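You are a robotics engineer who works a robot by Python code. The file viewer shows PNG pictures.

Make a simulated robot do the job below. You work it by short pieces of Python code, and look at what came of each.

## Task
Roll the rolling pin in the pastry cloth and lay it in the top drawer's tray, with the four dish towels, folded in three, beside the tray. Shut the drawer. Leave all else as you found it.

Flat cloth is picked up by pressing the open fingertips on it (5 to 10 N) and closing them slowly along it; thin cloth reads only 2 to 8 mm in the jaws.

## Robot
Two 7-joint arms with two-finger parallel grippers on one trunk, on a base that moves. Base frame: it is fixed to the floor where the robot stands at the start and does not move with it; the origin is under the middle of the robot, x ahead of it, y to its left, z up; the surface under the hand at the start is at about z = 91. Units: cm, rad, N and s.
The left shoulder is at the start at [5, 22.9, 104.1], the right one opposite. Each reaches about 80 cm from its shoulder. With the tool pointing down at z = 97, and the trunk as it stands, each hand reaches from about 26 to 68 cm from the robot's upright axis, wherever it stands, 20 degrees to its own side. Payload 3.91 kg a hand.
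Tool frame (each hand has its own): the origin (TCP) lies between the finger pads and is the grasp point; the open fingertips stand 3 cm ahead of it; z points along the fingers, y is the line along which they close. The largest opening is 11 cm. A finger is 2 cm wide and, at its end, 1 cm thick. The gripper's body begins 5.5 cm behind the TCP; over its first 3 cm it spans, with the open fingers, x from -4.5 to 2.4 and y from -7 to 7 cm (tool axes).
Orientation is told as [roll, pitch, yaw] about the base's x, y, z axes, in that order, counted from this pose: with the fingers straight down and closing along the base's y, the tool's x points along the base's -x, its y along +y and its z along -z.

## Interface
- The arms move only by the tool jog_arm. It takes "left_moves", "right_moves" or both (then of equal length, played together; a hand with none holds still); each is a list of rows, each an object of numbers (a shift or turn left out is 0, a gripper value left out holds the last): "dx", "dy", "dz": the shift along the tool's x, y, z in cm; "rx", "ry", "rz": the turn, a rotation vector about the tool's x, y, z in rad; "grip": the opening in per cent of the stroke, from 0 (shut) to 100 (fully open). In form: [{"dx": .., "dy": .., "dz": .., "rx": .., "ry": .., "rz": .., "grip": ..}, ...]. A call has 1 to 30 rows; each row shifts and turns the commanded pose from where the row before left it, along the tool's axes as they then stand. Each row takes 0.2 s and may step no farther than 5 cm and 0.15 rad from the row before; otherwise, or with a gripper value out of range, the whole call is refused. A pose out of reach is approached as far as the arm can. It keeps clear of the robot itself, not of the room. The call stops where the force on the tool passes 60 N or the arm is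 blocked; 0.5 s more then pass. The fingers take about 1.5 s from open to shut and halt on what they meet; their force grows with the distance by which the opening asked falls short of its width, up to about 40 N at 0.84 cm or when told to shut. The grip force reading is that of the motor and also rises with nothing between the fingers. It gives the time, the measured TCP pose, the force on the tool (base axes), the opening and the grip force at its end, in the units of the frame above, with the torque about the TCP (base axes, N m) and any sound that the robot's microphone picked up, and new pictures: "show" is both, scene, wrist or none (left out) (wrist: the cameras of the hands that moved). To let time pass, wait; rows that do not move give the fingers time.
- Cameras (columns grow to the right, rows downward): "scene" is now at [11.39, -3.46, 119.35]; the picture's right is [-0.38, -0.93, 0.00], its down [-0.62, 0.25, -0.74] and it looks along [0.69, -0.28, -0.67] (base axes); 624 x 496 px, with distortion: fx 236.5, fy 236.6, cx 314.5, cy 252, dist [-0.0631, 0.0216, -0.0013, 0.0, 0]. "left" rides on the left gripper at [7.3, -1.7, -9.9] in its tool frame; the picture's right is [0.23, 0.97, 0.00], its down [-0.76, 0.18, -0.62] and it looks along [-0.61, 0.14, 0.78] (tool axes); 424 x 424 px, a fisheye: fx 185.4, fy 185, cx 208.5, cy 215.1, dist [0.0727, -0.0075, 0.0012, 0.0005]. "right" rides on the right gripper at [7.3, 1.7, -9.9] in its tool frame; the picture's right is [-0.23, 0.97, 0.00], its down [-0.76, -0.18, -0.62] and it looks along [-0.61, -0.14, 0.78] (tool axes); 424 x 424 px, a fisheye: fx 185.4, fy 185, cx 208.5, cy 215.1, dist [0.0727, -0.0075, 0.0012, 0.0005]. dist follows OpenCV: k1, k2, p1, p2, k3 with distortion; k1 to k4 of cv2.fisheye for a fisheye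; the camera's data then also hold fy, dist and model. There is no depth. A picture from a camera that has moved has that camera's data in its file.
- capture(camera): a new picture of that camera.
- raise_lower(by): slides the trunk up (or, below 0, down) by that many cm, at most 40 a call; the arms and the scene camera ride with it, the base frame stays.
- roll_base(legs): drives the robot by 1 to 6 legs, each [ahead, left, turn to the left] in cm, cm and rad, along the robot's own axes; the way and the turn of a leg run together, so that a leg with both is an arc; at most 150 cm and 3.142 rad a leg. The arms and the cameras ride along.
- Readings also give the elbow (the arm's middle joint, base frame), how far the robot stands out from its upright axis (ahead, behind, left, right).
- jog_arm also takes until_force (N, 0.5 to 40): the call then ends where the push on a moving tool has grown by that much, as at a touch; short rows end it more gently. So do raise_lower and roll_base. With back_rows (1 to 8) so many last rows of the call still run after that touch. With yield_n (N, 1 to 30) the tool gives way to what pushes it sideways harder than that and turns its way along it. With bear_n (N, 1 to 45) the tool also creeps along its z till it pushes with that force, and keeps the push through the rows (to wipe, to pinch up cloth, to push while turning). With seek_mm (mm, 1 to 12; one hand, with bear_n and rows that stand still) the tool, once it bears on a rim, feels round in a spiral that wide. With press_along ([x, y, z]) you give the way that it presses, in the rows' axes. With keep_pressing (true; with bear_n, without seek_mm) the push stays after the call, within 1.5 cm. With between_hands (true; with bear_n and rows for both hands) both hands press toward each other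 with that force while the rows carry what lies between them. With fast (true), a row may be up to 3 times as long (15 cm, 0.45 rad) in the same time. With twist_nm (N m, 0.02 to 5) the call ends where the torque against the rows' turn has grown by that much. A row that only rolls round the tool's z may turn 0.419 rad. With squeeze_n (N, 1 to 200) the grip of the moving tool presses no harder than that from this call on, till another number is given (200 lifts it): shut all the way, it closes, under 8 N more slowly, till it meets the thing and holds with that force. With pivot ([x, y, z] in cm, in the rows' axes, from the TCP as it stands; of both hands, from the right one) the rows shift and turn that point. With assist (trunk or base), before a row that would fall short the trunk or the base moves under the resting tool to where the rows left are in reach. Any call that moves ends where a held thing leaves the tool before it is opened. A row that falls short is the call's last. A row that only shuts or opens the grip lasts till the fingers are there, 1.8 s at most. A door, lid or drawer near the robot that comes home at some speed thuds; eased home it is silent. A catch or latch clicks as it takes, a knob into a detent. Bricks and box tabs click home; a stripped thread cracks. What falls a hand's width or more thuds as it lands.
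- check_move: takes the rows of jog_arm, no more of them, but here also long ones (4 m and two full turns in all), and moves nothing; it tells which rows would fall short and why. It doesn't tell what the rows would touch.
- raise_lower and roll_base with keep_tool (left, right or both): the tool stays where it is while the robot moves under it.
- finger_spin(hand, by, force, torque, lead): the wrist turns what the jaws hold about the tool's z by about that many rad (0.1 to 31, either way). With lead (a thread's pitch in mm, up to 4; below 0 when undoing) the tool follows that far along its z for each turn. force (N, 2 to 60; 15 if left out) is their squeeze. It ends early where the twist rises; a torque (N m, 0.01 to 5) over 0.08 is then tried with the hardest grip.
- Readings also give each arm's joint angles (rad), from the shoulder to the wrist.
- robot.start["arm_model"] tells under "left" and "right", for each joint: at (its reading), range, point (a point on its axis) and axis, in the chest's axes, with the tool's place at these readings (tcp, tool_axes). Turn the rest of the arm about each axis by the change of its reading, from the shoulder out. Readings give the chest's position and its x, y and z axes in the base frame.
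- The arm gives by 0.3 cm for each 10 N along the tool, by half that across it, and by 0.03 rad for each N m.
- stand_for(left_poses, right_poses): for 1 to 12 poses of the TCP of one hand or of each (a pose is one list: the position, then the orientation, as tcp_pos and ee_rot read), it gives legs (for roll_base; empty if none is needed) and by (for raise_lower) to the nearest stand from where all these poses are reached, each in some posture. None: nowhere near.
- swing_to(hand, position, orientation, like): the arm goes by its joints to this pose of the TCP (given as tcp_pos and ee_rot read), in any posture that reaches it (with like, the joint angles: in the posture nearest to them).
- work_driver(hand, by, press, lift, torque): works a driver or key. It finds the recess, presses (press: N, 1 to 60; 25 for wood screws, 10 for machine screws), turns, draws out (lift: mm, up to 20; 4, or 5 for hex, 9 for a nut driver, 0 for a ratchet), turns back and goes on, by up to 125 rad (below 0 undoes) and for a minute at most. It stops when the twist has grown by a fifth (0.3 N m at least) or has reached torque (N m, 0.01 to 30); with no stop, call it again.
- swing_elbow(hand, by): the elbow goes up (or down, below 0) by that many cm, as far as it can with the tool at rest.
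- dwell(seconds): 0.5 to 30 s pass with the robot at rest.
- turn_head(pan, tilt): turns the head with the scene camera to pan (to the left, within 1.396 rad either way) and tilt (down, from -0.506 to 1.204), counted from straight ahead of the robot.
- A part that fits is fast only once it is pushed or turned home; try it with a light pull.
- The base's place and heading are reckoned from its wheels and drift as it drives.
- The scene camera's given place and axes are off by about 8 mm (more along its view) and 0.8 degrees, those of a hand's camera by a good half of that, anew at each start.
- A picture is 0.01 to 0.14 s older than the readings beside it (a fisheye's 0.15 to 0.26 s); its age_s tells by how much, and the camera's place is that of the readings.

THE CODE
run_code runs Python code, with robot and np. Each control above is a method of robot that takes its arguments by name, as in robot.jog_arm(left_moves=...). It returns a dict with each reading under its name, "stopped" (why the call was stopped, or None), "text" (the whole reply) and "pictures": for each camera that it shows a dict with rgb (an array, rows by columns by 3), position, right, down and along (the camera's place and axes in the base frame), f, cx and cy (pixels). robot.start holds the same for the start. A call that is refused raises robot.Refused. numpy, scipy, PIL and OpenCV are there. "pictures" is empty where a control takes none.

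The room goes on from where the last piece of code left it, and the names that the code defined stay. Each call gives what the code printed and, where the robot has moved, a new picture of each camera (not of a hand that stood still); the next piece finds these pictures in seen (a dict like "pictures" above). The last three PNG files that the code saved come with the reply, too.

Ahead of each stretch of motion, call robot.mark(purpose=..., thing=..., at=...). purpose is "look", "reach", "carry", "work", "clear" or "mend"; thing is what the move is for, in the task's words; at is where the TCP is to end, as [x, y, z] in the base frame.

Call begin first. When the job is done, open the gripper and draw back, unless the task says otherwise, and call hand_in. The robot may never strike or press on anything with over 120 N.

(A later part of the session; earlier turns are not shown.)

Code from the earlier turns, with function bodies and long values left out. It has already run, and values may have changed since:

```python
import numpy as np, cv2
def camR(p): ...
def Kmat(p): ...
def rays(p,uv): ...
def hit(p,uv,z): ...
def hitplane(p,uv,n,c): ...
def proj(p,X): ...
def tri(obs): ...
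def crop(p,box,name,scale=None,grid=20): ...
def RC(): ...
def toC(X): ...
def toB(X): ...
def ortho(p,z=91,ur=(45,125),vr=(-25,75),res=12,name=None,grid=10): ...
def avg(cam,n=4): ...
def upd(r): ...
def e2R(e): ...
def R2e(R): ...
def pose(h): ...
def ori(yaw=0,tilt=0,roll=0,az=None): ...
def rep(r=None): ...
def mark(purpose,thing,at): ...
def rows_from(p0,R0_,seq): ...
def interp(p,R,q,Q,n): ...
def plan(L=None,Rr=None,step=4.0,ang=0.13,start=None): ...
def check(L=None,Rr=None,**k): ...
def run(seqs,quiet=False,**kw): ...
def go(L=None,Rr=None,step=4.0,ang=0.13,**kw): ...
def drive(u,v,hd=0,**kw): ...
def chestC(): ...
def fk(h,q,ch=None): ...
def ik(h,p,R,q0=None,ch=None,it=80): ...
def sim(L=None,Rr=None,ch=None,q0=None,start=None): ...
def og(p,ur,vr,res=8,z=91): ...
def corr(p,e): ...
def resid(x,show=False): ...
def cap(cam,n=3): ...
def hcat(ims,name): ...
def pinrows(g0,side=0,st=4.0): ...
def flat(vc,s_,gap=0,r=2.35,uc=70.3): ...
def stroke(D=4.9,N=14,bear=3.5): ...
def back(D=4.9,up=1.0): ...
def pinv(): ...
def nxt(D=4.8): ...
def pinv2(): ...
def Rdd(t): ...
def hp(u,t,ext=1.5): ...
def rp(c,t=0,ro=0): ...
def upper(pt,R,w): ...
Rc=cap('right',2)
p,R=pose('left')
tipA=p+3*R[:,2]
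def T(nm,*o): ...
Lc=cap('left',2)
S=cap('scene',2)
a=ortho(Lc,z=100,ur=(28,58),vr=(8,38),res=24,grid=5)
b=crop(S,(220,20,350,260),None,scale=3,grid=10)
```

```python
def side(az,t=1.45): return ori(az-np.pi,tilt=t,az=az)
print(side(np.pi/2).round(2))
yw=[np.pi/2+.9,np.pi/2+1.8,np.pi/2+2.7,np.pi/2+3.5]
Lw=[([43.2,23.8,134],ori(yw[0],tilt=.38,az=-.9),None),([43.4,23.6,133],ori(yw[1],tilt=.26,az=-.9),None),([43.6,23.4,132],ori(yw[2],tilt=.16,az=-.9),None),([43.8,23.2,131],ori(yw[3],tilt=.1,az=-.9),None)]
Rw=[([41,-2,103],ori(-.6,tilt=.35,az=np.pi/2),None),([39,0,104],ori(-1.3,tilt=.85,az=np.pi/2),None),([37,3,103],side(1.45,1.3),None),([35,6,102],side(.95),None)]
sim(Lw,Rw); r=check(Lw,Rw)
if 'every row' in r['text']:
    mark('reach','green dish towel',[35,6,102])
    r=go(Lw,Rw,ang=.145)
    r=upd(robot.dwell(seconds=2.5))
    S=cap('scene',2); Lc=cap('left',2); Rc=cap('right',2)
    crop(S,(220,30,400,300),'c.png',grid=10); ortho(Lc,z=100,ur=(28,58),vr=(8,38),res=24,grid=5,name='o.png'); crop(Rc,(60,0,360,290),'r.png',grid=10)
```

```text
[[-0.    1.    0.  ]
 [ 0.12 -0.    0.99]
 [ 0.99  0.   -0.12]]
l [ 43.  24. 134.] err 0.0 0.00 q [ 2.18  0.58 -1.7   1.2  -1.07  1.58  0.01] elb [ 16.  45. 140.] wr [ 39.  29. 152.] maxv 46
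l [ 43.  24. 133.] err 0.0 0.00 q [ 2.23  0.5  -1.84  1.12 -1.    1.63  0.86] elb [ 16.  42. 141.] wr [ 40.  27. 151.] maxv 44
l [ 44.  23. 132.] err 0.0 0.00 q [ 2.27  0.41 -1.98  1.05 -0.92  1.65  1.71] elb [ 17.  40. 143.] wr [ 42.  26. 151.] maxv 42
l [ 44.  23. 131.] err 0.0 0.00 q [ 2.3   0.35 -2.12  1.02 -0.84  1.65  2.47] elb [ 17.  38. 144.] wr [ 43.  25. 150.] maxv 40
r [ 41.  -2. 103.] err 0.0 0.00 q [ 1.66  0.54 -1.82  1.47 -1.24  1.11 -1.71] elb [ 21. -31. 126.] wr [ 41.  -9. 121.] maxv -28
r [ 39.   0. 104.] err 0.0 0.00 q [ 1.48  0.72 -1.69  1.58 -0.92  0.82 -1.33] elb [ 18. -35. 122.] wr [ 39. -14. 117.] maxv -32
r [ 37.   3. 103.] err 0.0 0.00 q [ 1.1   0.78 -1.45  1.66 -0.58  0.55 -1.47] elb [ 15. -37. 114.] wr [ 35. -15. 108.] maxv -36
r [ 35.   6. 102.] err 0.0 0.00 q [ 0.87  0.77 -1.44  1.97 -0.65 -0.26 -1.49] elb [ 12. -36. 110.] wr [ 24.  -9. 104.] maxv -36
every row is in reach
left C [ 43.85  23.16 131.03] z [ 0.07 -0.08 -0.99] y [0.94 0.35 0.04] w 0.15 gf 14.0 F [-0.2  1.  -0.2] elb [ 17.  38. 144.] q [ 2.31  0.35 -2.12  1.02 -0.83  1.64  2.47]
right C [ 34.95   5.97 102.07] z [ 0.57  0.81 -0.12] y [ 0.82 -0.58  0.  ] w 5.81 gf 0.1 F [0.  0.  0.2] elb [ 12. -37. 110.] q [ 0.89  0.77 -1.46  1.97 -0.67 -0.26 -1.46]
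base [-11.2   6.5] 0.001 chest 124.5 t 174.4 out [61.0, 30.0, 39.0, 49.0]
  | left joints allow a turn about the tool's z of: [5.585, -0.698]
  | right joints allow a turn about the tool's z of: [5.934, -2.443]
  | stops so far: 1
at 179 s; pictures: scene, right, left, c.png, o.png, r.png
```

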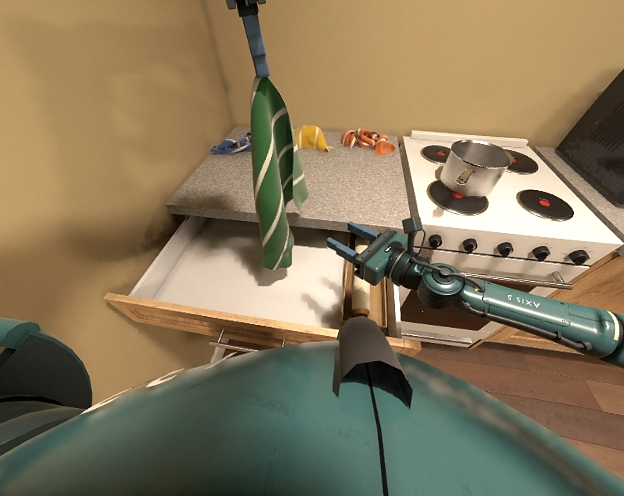

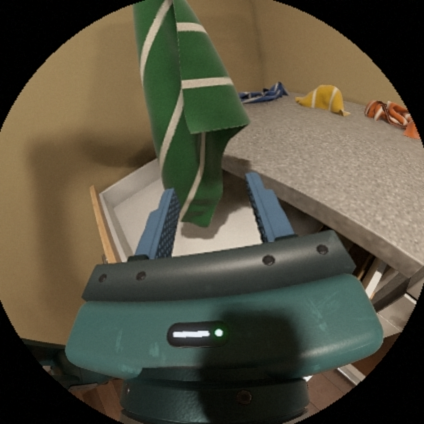

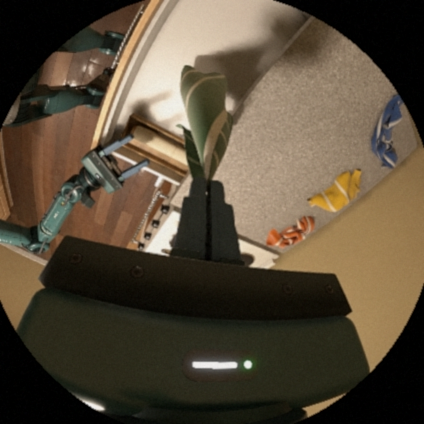

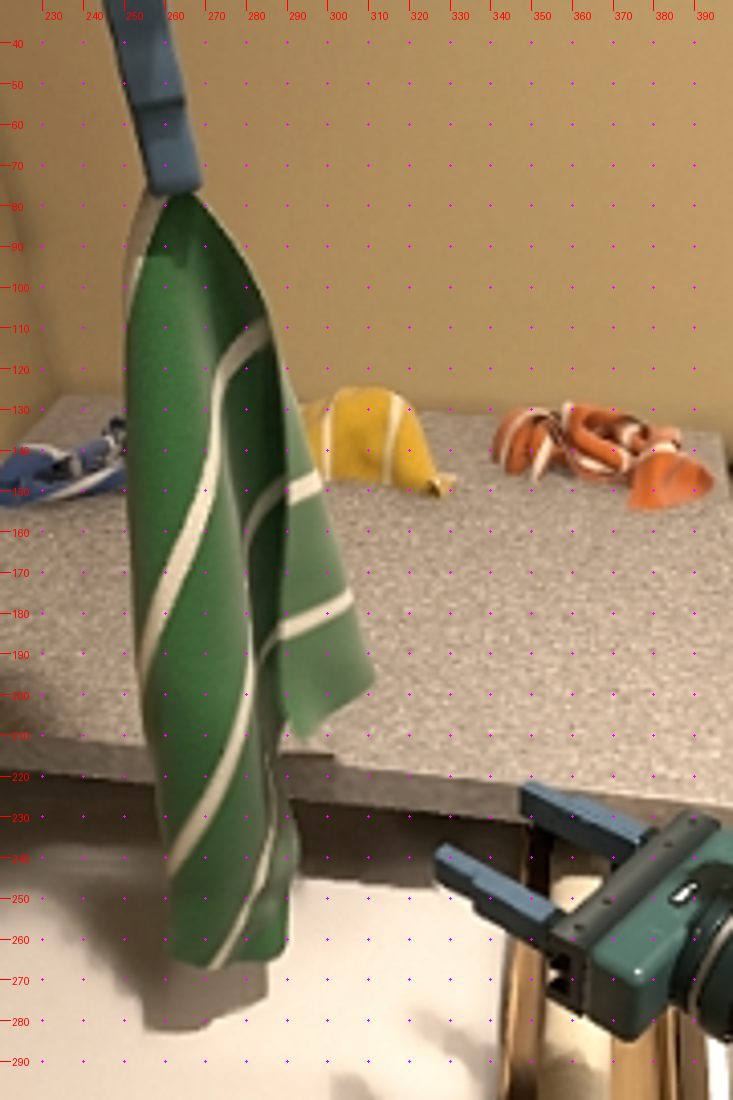

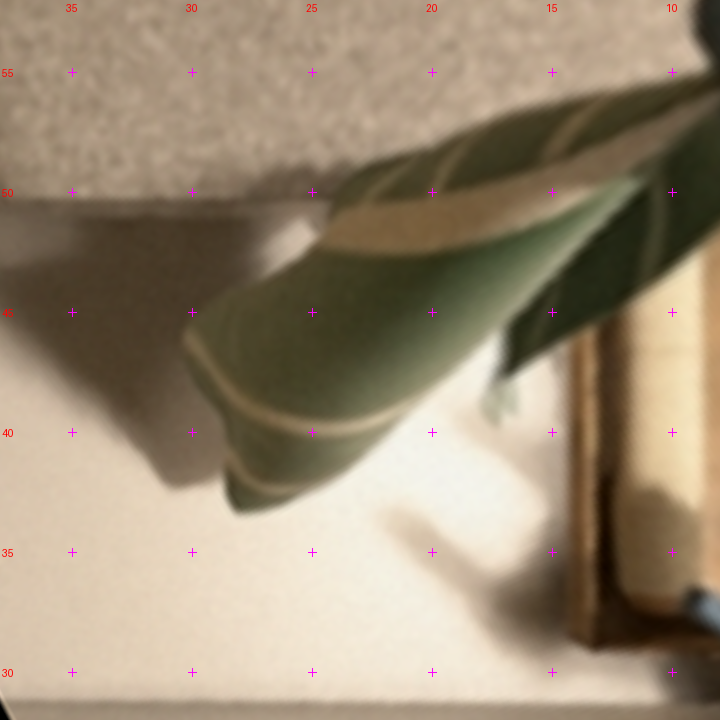

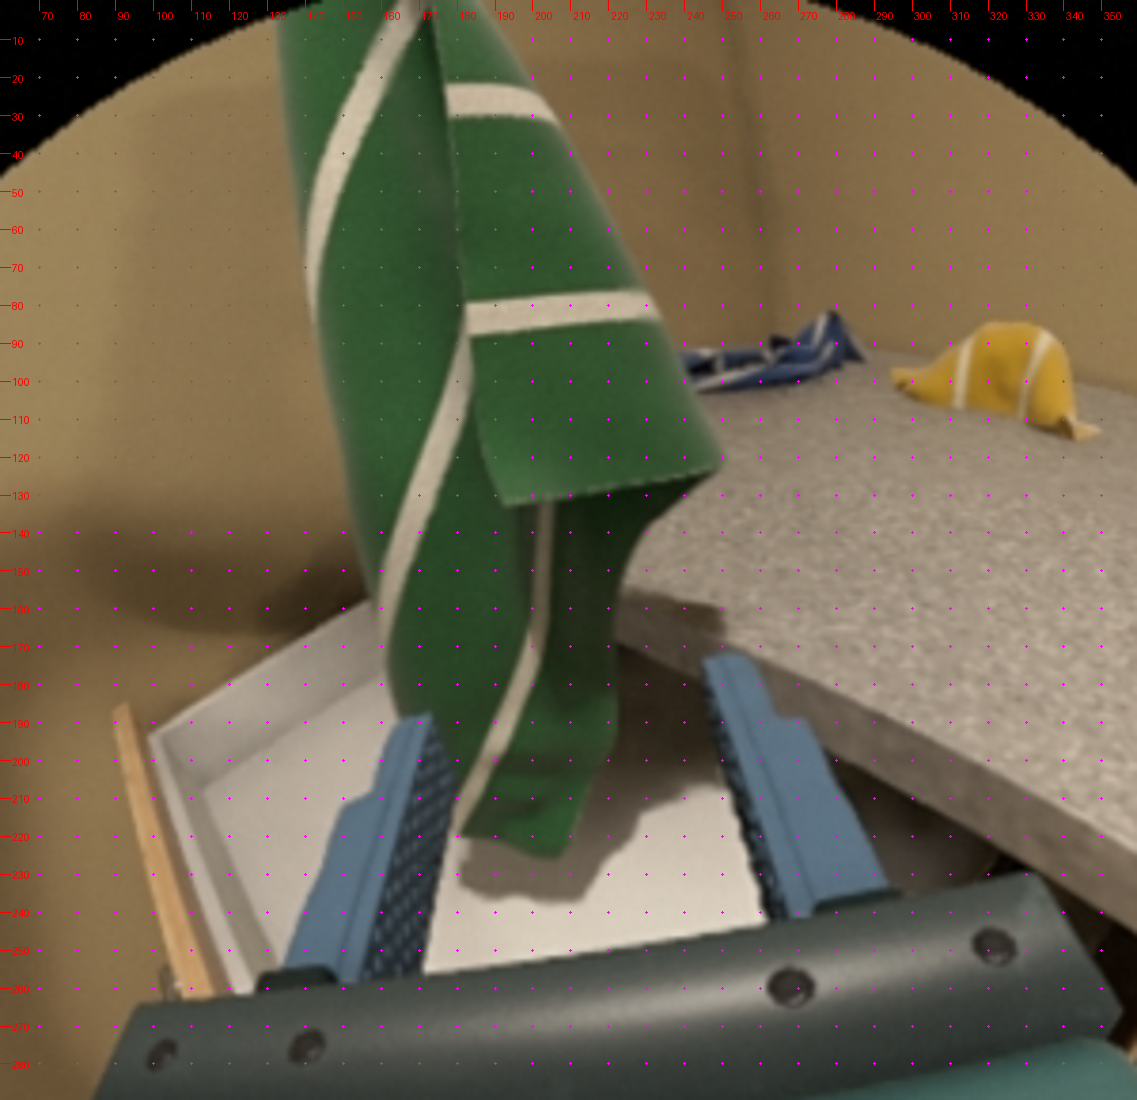

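```python
p,R=pose('left'); tipA=p+3*R[:,2]; print('tip',tipA.round(1))
B=T('B',(S,(293.5,211.5)),(Rc,(193,132.5)))
B1=T('stripe4 at edge',(S,(288,185)),(Rc,(183,84)))
B2=T('stripe3 at edge',(S,(289.5,151)),(Rc,(177.5,26)))
B3=T('bottom bend',(S,(311,196)),(Rc,(249,122)))
B4=T('stripe4 bend',(S,(306,176)),(Rc,(232,80)))
Cc=T('lowest',(S,(288,264)),(Rc,(207,225)))
print(np.linalg.norm(B-B1),np.linalg.norm(B1-B2),(B3-B)/np.linalg.norm(B3-B),(B4-B1)/np.linalg.norm(B4-B1),(B1-B)/np.linalg.norm(B1-B))
S2=cap('scene',1); R2=cap('right',1)
print(np.abs(S2['rgb'][150:270,250:320].astype(int)-S['rgb'][150:270,250:320]).mean())
crop(R2,(160,60,270,160),'r.png',grid=10)
```

```text
tip [ 44.1  22.9 128. ]
B [ 41.7  19.1 102.5] [0.28 0.28] dist to tip 25.9
stripe4 at edge [ 42.8  20.  108.8] [0.25 0.25] dist to tip 19.5
stripe3 at edge [ 43.9  19.3 115.9] [0.2 0.2] dist to tip 12.7
bottom bend [ 49.2  16.2 101.7] [0.29 0.29] dist to tip 27.7
stripe4 bend [ 48.2  17.1 107.9] [0.22 0.22] dist to tip 21.4
lowest [40.7 22.  82.6] [0.15 0.15] dist to tip 45.6
6.4770108073127295 7.1921304208062145 [ 0.92730173 -0.36083853 -0.09953416] [ 0.8669147  -0.47615302 -0.14743541] [0.16411716 0.1428556  0.97604192]
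6.885119047619048
at 180 s; pictures: r.png
```

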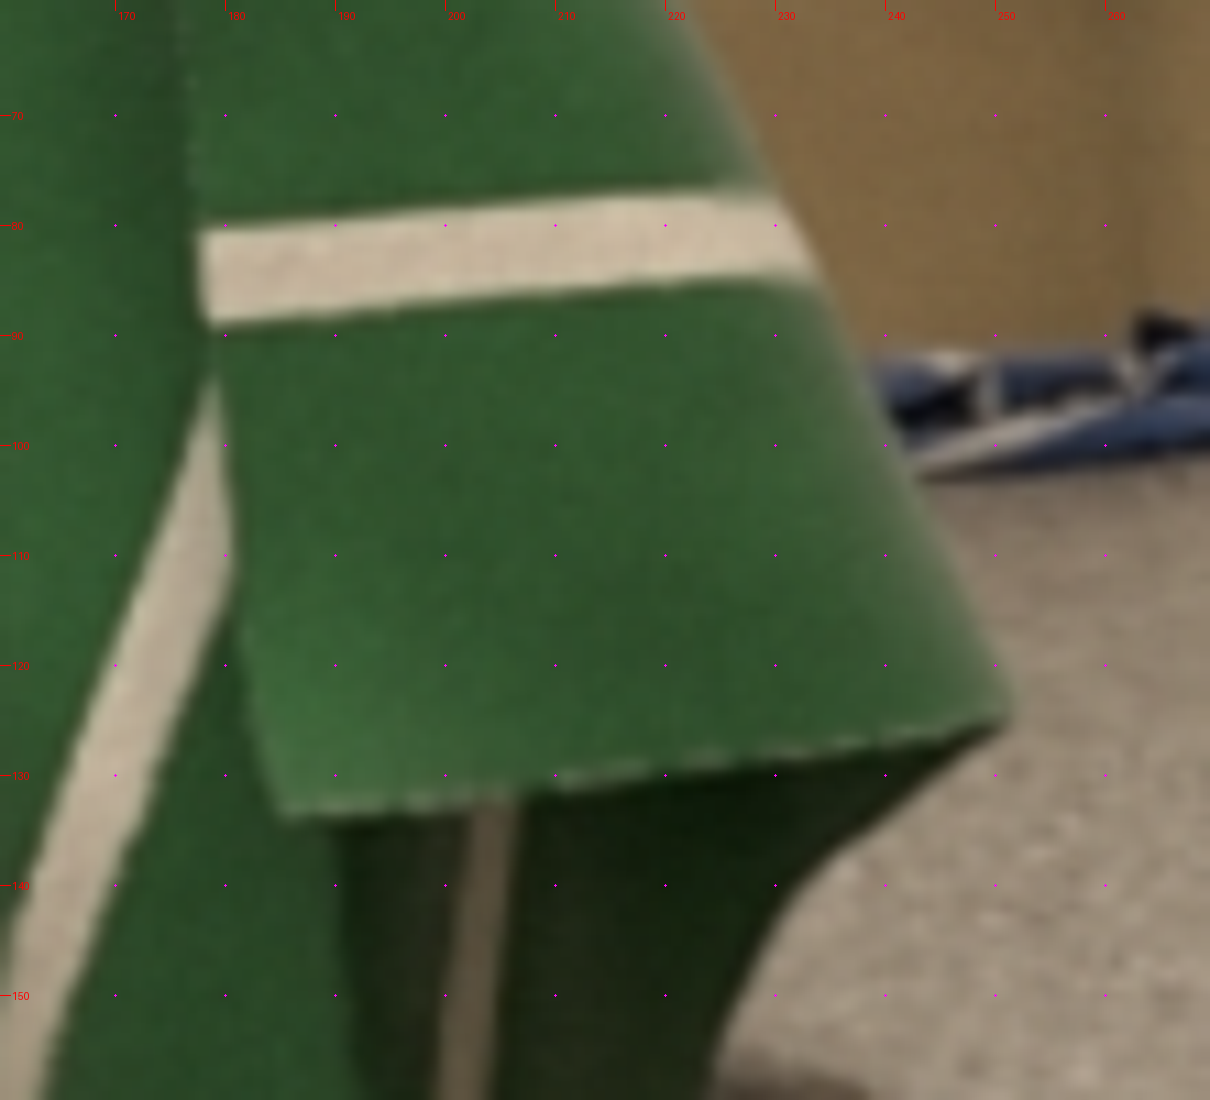

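```python
az=.42; Rs=side(az,1.5); Bn=np.array([43.6,18.2,104.0])
pre=Bn-Rs[:,2]*(3+5.5)
Lw=[([43.8,23.2,131],ori(np.pi/2+3.93,tilt=.1,az=-.9),None)]
Rw=[(pre+[0,-.8,0],Rs,48,1.0)]
sim(Lw,Rw+[(Bn,Rs,0)]); r=check(Lw,Rw+[(Bn,Rs,None)])
if 'every row' in r['text']:
    mark('reach','green dish towel',pre)
    r=go(Lw,Rw)
    r=upd(robot.dwell(seconds=2))
    S=cap('scene',1); Rc=cap('right',1)
    hcat([crop(S,(240,130,350,280),None,scale=6,grid=10),crop(Rc,(130,80,290,250),None,scale=5.3,grid=10)],'c.png')
```

```text
l [ 44.  23. 131.] err 0.0 0.00 q [ 2.33  0.33 -2.19  1.02 -0.77  1.62  2.87] elb [ 16.  38. 144.] wr [ 43.  25. 150.] maxv 38
r [ 36.  14. 105.] err 0.0 0.00 q [ 0.89  0.31 -1.53  1.92 -0.57 -1.17 -1.66] elb [ 17. -24. 106.] wr [ 19.   6. 106.] maxv -24
r [ 44.  18. 104.] err 0.0 0.00 q [ 0.97  0.14 -1.49  1.56 -0.52 -0.98 -1.6 ] elb [ 19. -19. 107.] wr [ 26.  10. 105.] maxv -19
every row is in reach
left C [ 43.8   23.27 130.92] z [ 0.06 -0.08 -1.  ] y [ 0.7   0.71 -0.02] w 0.15 gf 13.9 F [-0.2  0.6 -0.5] elb [ 16.  38. 144.] q [ 2.33  0.33 -2.18  1.01 -0.78  1.63  2.88]
right C [ 35.94  13.97 104.55] z [ 0.91  0.4  -0.07] y [ 0.4  -0.91  0.  ] w 5.28 gf 0.0 F [-0.2  0.1  0.4] elb [ 17. -24. 105.] q [ 0.86  0.3  -1.5   1.92 -0.58 -1.16 -1.69]
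base [-11.2   6.5] 0.001 chest 124.49 t 182.7 out [60.0, 30.0, 39.0, 36.0]
  | left joints allow a turn about the tool's z of: [5.934, -0.175]
  | right joints allow a turn about the tool's z of: [2.269, -2.443]
  | stops so far: 1
at 185 s; pictures: scene, right, left, c.png
```

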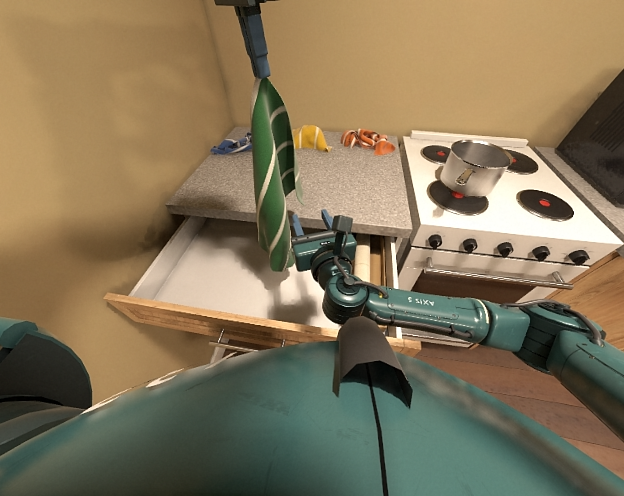

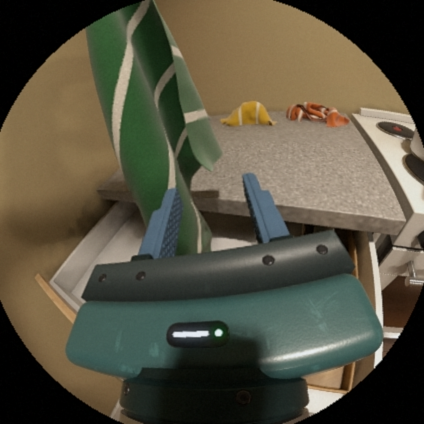

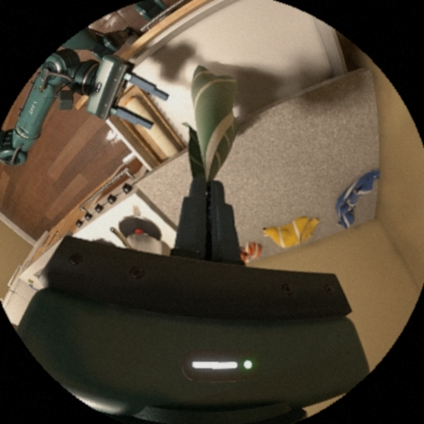

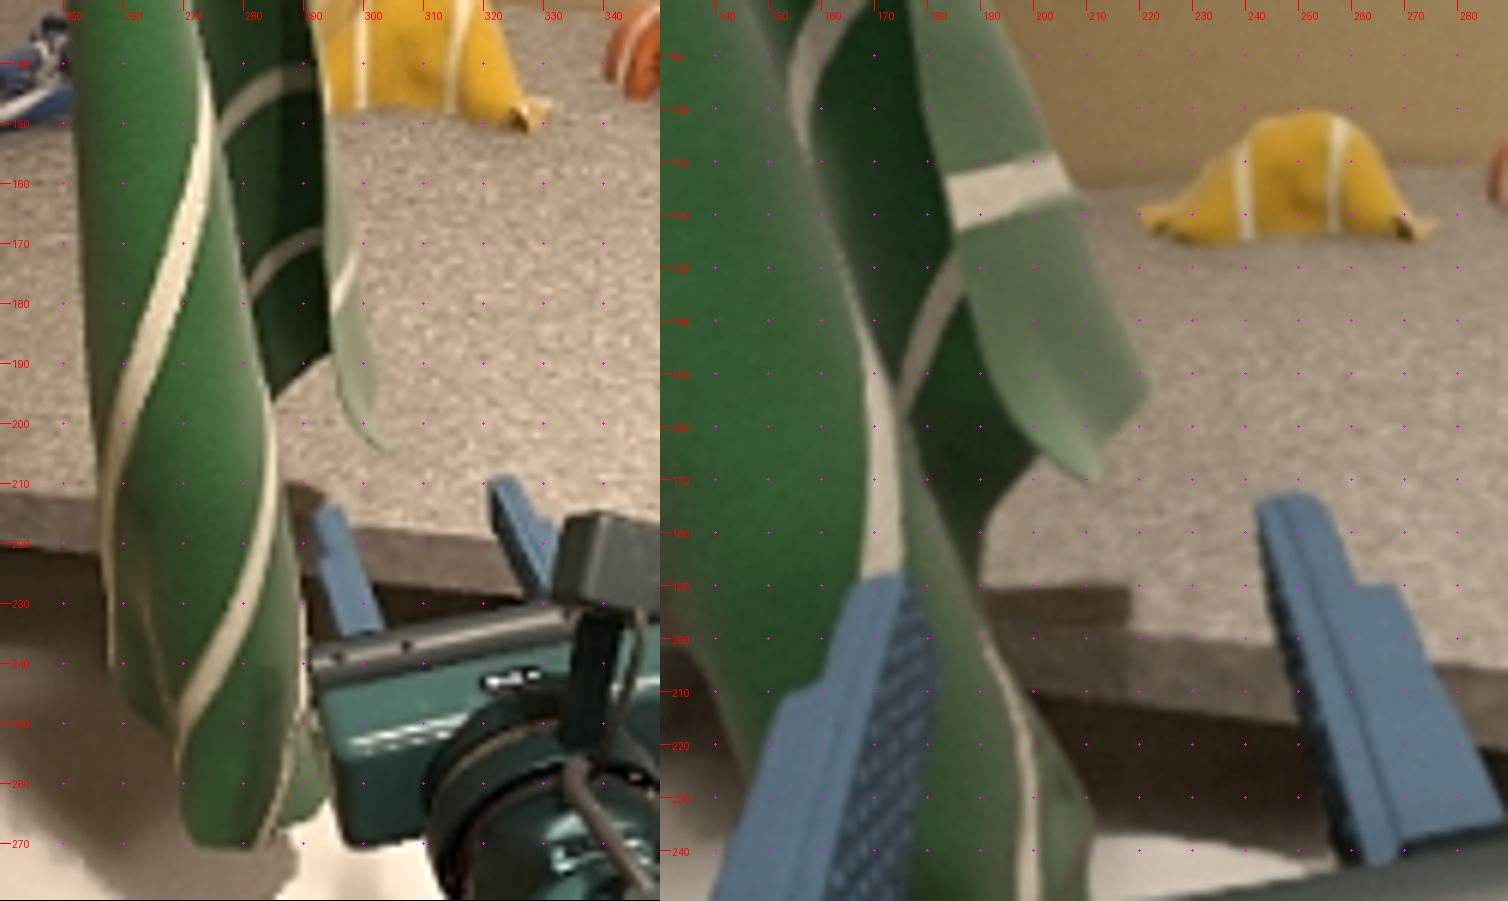

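```python
p,R=pose('left'); tipA=p+3*R[:,2]
B=T('B',(S,(303.5,205)),(Rc,(211.5,171)))
B1=T('stripe4 at edge',(S,(294.5,180)),(Rc,(184.5,118)))
B3=T('bottom',(S,(302.5,195)),(Rc,(222,153)))
az=.52; Rs=side(az,1.52)
tipT=B+np.array([0,0,1.4])+np.array([2.7,.5,0])
tg=tipT-3*Rs[:,2]; print(tg.round(1))
mark('reach','green dish towel',tg)
r=go(Rr=[(tg-Rs[:,2]*4,Rs,44,1.5),(tg,None,None,1.0)])
S=cap('scene',1); Rc=cap('right',1)
hcat([crop(S,(240,130,350,280),None,scale=6,grid=10),crop(Rc,(130,80,290,250),None,scale=5.3,grid=10)],'c.png')
```

```text
B [ 42.5  16.9 103.7] [0.04 0.04] dist to tip 25.1
stripe4 at edge [ 43.5  18.9 109.3] [0.11 0.11] dist to tip 19.1
bottom [ 47.6  17.9 102.9] [0.3 0.3] dist to tip 25.8
[ 42.6  15.9 105.2]
left C [ 43.8   23.28 130.94] z [ 0.06 -0.08 -1.  ] y [ 0.7   0.71 -0.02] w 0.15 gf 14.0 F [-0.1  0.8 -0.4] elb [ 16.  38. 144.] q [ 2.33  0.33 -2.18  1.01 -0.78  1.63  2.88]
right C [ 42.58  15.95 105.28] z [ 0.87  0.49 -0.05] y [ 0.49 -0.87 -0.  ] w 4.79 gf 0.0 F [-0.4  0.4  0.5] elb [ 19. -23. 107.] q [ 0.96  0.26 -1.46  1.69 -0.52 -0.87 -1.62]
base [-11.2   6.5] 0.001 chest 124.5 t 186.6 out [60.0, 30.0, 39.0, 35.0]
  | right joints allow a turn about the tool's z of: [2.443, -2.443]
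  | stops so far: 1
at 187 s; pictures: scene, right, c.png
```

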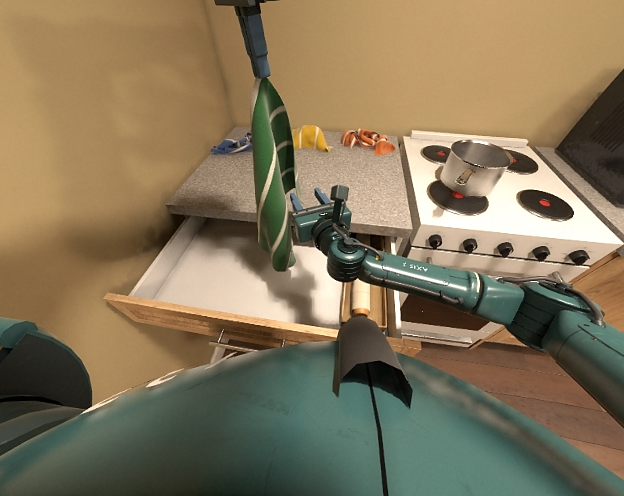

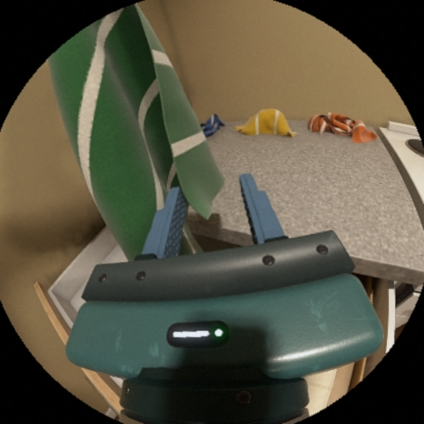

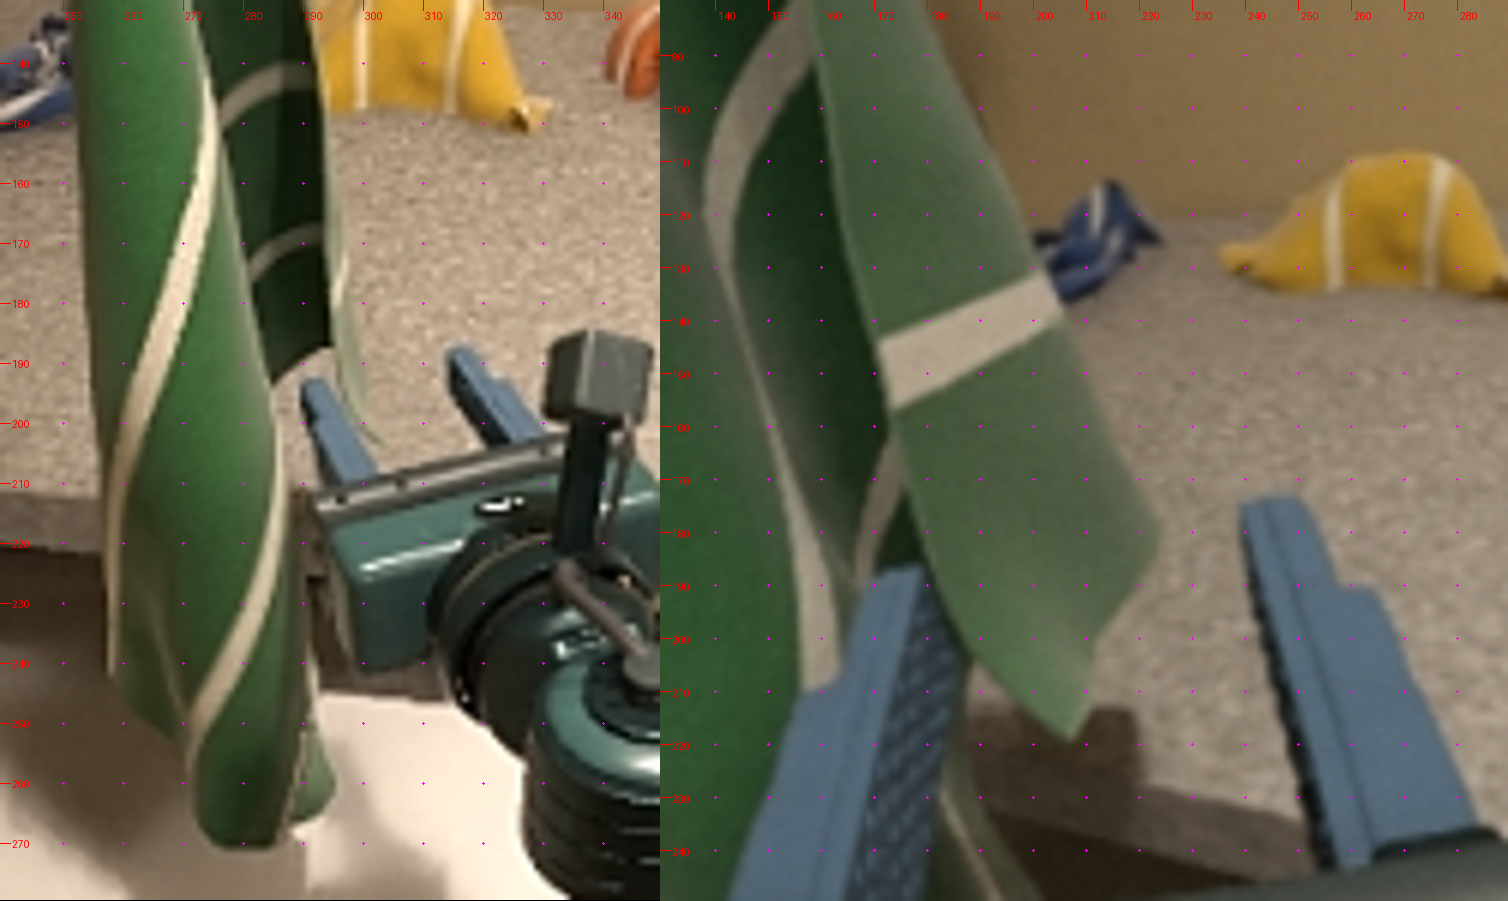

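```python
def intool(h,X):
    p,R=pose(h); return ((np.array(X)-p)@R).round(1)
B=T('B',(S,(303.5,204)),(Rc,(207.5,219))); print('B in tool',intool('right',B))
b=intool('right',B)
if -2.2<b[0]<-.5 and -.8<b[2]<1.2:
    p,R=pose('right')
    r=go(Rr=[(p-R[:,1]*.8,None,25),(None,None,0)],squeeze_n=200)
    S=cap('scene',1); Rc=cap('right',1)
    hcat([crop(S,(240,130,350,280),None,scale=6,grid=10),crop(Rc,(130,80,290,250),None,scale=5.3,grid=10)],'c.png')
```

```text
B [ 42.9  17.  103.7] [0.03 0.03] dist to tip 25.0
B in tool [-1.5 -0.7  0.9]
left C [ 43.79  23.28 130.95] z [ 0.06 -0.08 -1.  ] y [ 0.7   0.71 -0.02] w 0.15 gf 13.6 F [ 0.   0.7 -0.3] elb [ 16.  38. 144.] q [ 2.33  0.33 -2.18  1.01 -0.78  1.63  2.88]
right C [ 42.15  16.58 105.21] z [ 0.87  0.49 -0.05] y [ 0.49 -0.87 -0.  ] w 0.19 gf 39.8 F [-0.   0.3  0.4] elb [ 19. -22. 107.] q [ 0.95  0.25 -1.46  1.68 -0.52 -0.88 -1.63]
base [-11.2   6.5] 0.001 chest 124.49 t 187.7 out [60.0, 30.0, 39.0, 34.0]
  | right joints allow a turn about the tool's z of: [2.269, -2.443]
  | stops so far: 1
at 188 s; pictures: scene, right, c.png
```

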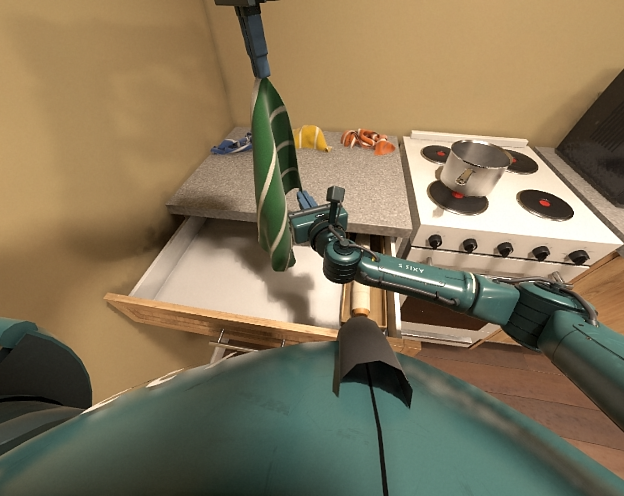

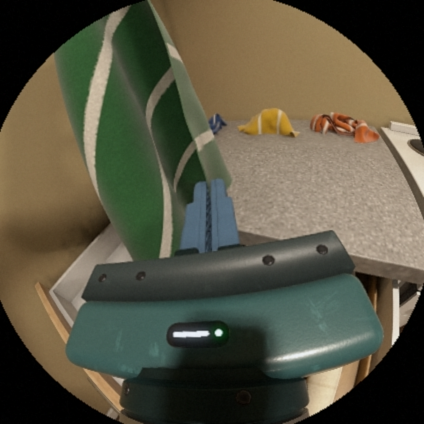

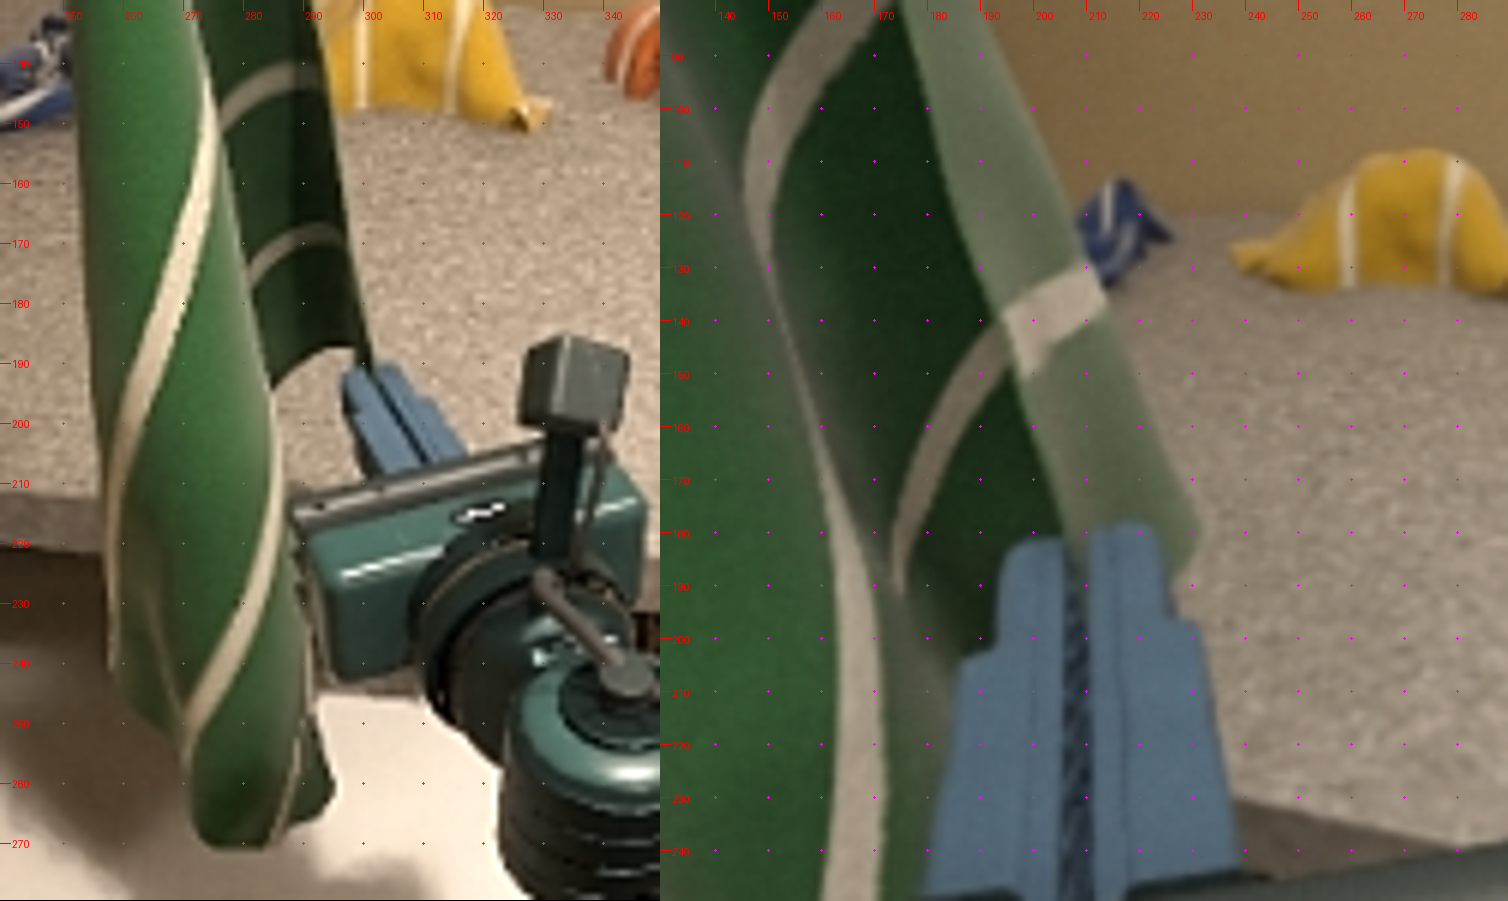

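```python
def tipw(t,R,g=None,st=None):
    w=(np.array(t,float)-3*R[:,2],R,g)
    return w+((st,) if st else ())
def tip(h):
    p,R=pose(h); return p+3*R[:,2]
RL=ori(1.5*np.pi,tilt=.45,az=-np.pi/2); RR=ori(-np.pi/2,tilt=.1,az=np.pi/2)
Lw=[tipw([43,25,127],ori(np.pi/2+3.6,tilt=.15,az=-1.2)),tipw([41,28,125],ori(np.pi/2+3.25,tilt=.25,az=-1.5)),tipw([38,31,122],ori(1.5*np.pi,tilt=.35,az=-np.pi/2)),tipw([36,32.8,119],RL)]
Rw=[tipw([43.5,15,106.5],side(1.05,1.5)),tipw([42,11,109.5],side(1.5,1.3)),tipw([38.5,9,114.5],ori(-np.pi/2,tilt=.7,az=np.pi/2)),tipw([36,8.8,118.8],RR)]
for a,b in zip(Lw,Rw): print(round(float(np.linalg.norm(a[0]+3*a[1][:,2]-b[0]-3*b[1][:,2])),1))
sim(Lw+[tipw([24,33,114],RL),tipw([38,33,103],RL),tipw([23,33,90],RL),tipw([36,33,79],RL)],Rw+[tipw([24,8.5,114],RR),tipw([38,8.5,103],RR),tipw([23,8.5,90],RR),tipw([36,8.5,79],RR)])
r=check(Lw+[tipw([24,33,114],RL),tipw([38,33,103],RL),tipw([23,33,90],RL),tipw([36,33,79],RL)],Rw+[tipw([24,8.5,114],RR),tipw([38,8.5,103],RR),tipw([23,8.5,90],RR),tipw([36,8.5,79],RR)])
```

```text
22.8
23.0
23.2
24.0
l [ 43.  25. 130.] err 0.0 0.00 q [ 2.32  0.45 -2.13  1.12 -0.81  1.6   2.56] elb [ 15.  41. 143.] wr [ 42.  28. 149.] maxv 41
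l [ 41.  29. 128.] err 0.0 0.00 q [ 2.29  0.63 -2.07  1.25 -0.82  1.58  2.21] elb [ 14.  46. 141.] wr [ 41.  33. 146.] maxv 46
l [ 38.  32. 125.] err 0.0 0.00 q [ 2.28  0.84 -2.06  1.43 -0.83  1.52  2.09] elb [ 11.  51. 138.] wr [ 38.  39. 143.] maxv 51
l [ 36.  34. 122.] err 0.0 0.00 q [ 2.25  0.99 -2.07  1.55 -0.82  1.46  2.05] elb [  9.  54. 135.] wr [ 36.  42. 139.] maxv 54
l [ 24.  34. 117.] err 0.0 0.00 q [ 2.39  1.38 -2.14  2.08 -0.98  1.43  2.24] elb [ -0.  60. 129.] wr [ 24.  43. 134.] maxv 60
l [ 38.  34. 106.] err 0.0 0.00 q [ 1.98  0.97 -2.22  1.56 -0.88  1.11  1.88] elb [ 11.  54. 131.] wr [ 38.  43. 123.] maxv 58
l [23. 34. 93.] err 0.0 0.00 q [ 1.9   1.28 -2.48  2.04 -1.3   0.74  2.03] elb [  4.  59. 126.] wr [ 23.  43. 110.] maxv 59
l [36. 34. 82.] err 0.0 0.00 q [ 1.4   0.81 -2.21  1.29 -0.82  0.7   1.57] elb [ 16.  51. 119.] wr [36. 43. 99.] maxv 55
r [ 42.  12. 107.] err 0.0 0.00 q [ 1.06  0.53 -1.43  1.67 -0.49 -0.08 -1.52] elb [ 18. -30. 111.] wr [ 33.  -4. 108.] maxv -27
r [ 42.   8. 110.] err 0.0 0.00 q [ 1.41  0.59 -1.61  1.47 -0.39  0.61 -1.44] elb [ 20. -32. 120.] wr [ 41. -10. 115.] maxv -32
r [ 38.   7. 117.] err 0.0 0.00 q [ 2.04  0.45 -2.03  1.54 -0.6   0.83 -0.88] elb [ 20. -28. 137.] wr [ 39.  -5. 131.] maxv -28
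r [ 36.   9. 122.] err 0.0 0.00 q [ 2.32  0.06 -2.15  1.32 -0.64  1.3  -0.64] elb [ 17. -17. 145.] wr [ 36.   7. 141.] maxv -17
r [ 24.   8. 117.] err 0.0 0.00 q [ 2.48  0.14 -2.14  1.87 -0.66  1.   -0.36] elb [ 14. -19. 148.] wr [ 24.   6. 136.] maxv -19
r [ 38.   8. 106.] err 0.0 0.00 q [ 2.07  0.01 -2.3   1.38 -0.78  0.99 -0.63] elb [ 22. -15. 138.] wr [ 38.   6. 125.] maxv -15
r [23.  8. 93.] err 0.0 0.00 q [ 2.09 -0.22 -2.53  1.89 -1.07  0.39 -0.04] elb [ 21.  -8. 138.] wr [ 23.   6. 112.] maxv -8
r [36.  8. 82.] err 0.0 0.00 q [ 1.52 -0.09 -2.42  1.15 -1.13  0.7  -0.52] elb [ 25. -12. 121.] wr [ 36.   6. 101.] maxv -12
every row is in reach
at 188 s; pictures: scene
```

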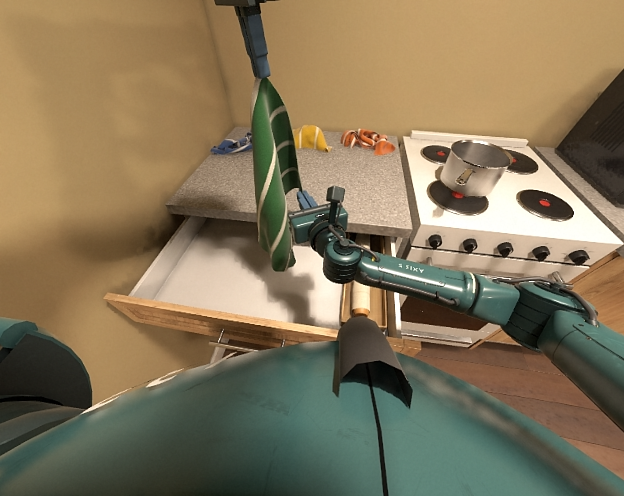

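```python
RL=ori(1.5*np.pi,tilt=.38,az=-np.pi/2); Lw[-1]=tipw([36,32.8,119],RL)
mark('carry','green dish towel',Rw[-1][0])
r=go(Lw,Rw,ang=.12)
r=upd(robot.dwell(seconds=1.5))
S=cap('scene',1); Lc=cap('left',1); Rc=cap('right',1)
crop(S,(160,60,420,340),'c.png')
```

```text
left C [ 35.98  33.99 121.77] z [ 0.   -0.37 -0.93] y [1. 0. 0.] w 0.15 gf 13.7 F [-0.4  1.8 -0.9] elb [  9.  54. 136.] q [ 2.27  0.96 -2.08  1.56 -0.87  1.47  2.08]
right C [ 35.96   8.5  121.69] z [ 0.    0.1  -0.99] y [1. 0. 0.] w 0.19 gf 39.9 F [ 0.2 -0.   0.2] elb [ 18. -18. 144.] q [ 2.27  0.09 -2.08  1.33 -0.73  1.33 -0.6 ]
base [-11.2   6.5] 0.001 chest 124.46 t 193.1 out [53.0, 30.0, 54.0, 31.0]
  | left joints allow a turn about the tool's z of: [5.236, -1.047]
  | right joints allow a turn about the tool's z of: [3.84, -2.618]
  | stops so far: 1
at 195 s; pictures: scene, right, left, c.png
```

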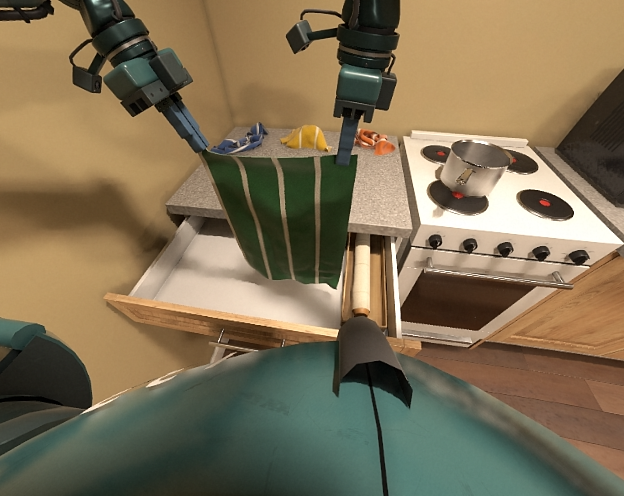

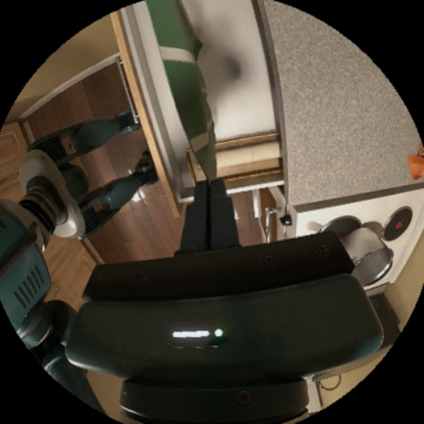

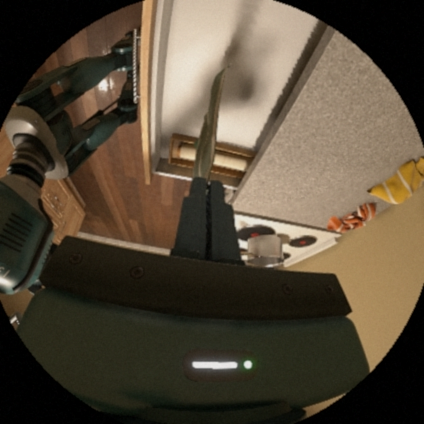

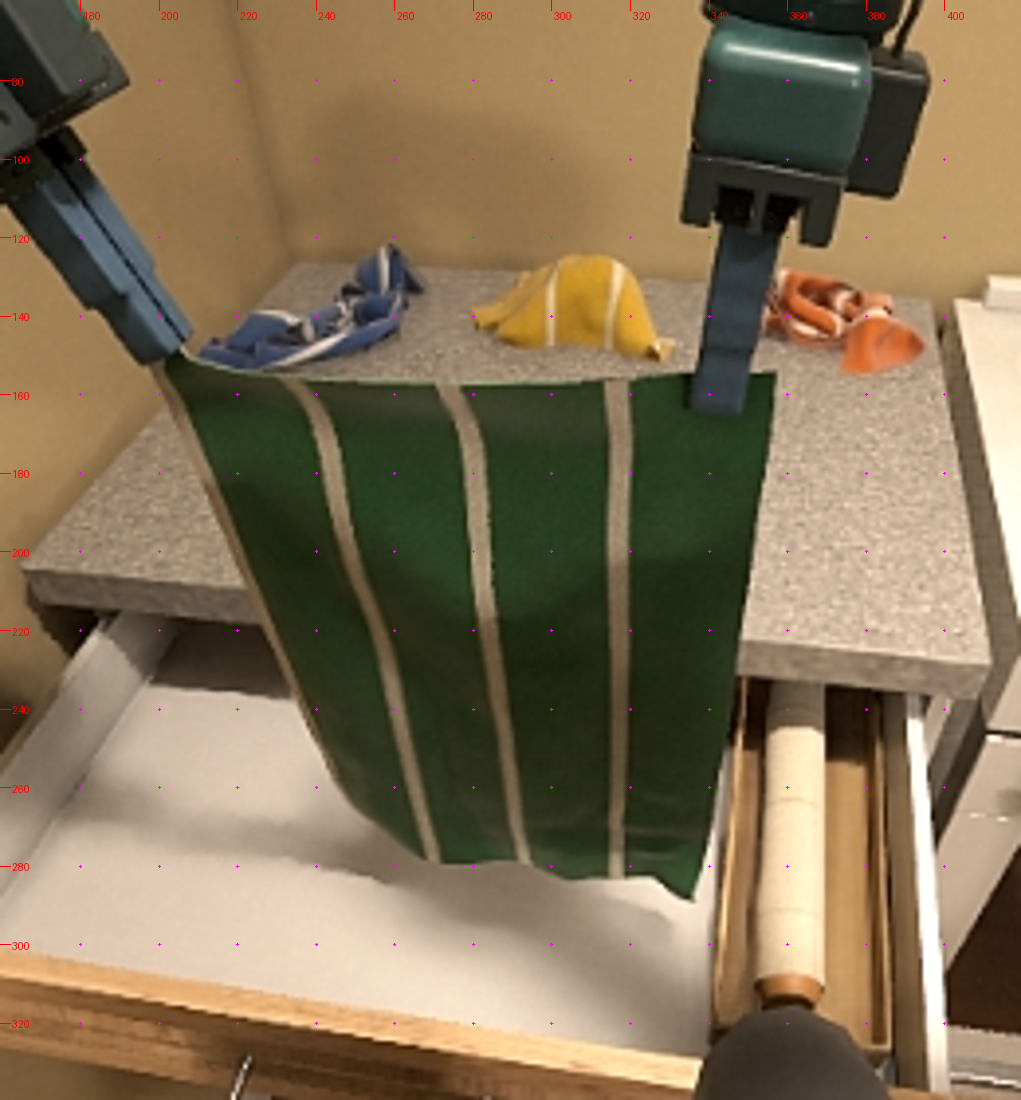

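```python
def onu(p,uv,u): return toC(hitplane(p,uv,toB([1,0,0]),u))
print(tip('left').round(2),tip('right').round(2))
print(onu(S,[(357,154.5),(336,288.5),(316,283),(293,279),(270,279),(245,259),(317,156),(274,157),(232,156)],36).round(1))
hcat([crop(Lc,(170,40,270,200),None,scale=6,grid=10),crop(Rc,(130,0,250,190),None,scale=5,grid=10)],'c.png')
import importlib
for m in('numba','mujoco','torch','jax'): print(m,importlib.util.find_spec(m) is not None)
import shutil; print(shutil.which('gcc'),shutil.which('cc'))
```

```text
[ 35.99  32.86 118.99] [ 36.     8.78 118.66]
[[ 36.    6.5 119.9]
 [ 36.    7.4  80.3]
 [ 36.   13.1  81.9]
 [ 36.   19.6  82.4]
 [ 36.   26.5  80.9]
 [ 36.   32.1  89.1]
 [ 36.   12.8 119.1]
 [ 36.   20.1 118.5]
 [ 36.   27.6 118.2]]
numba False
mujoco True
torch False
jax False
None None
at 195 s; pictures: c.png
```

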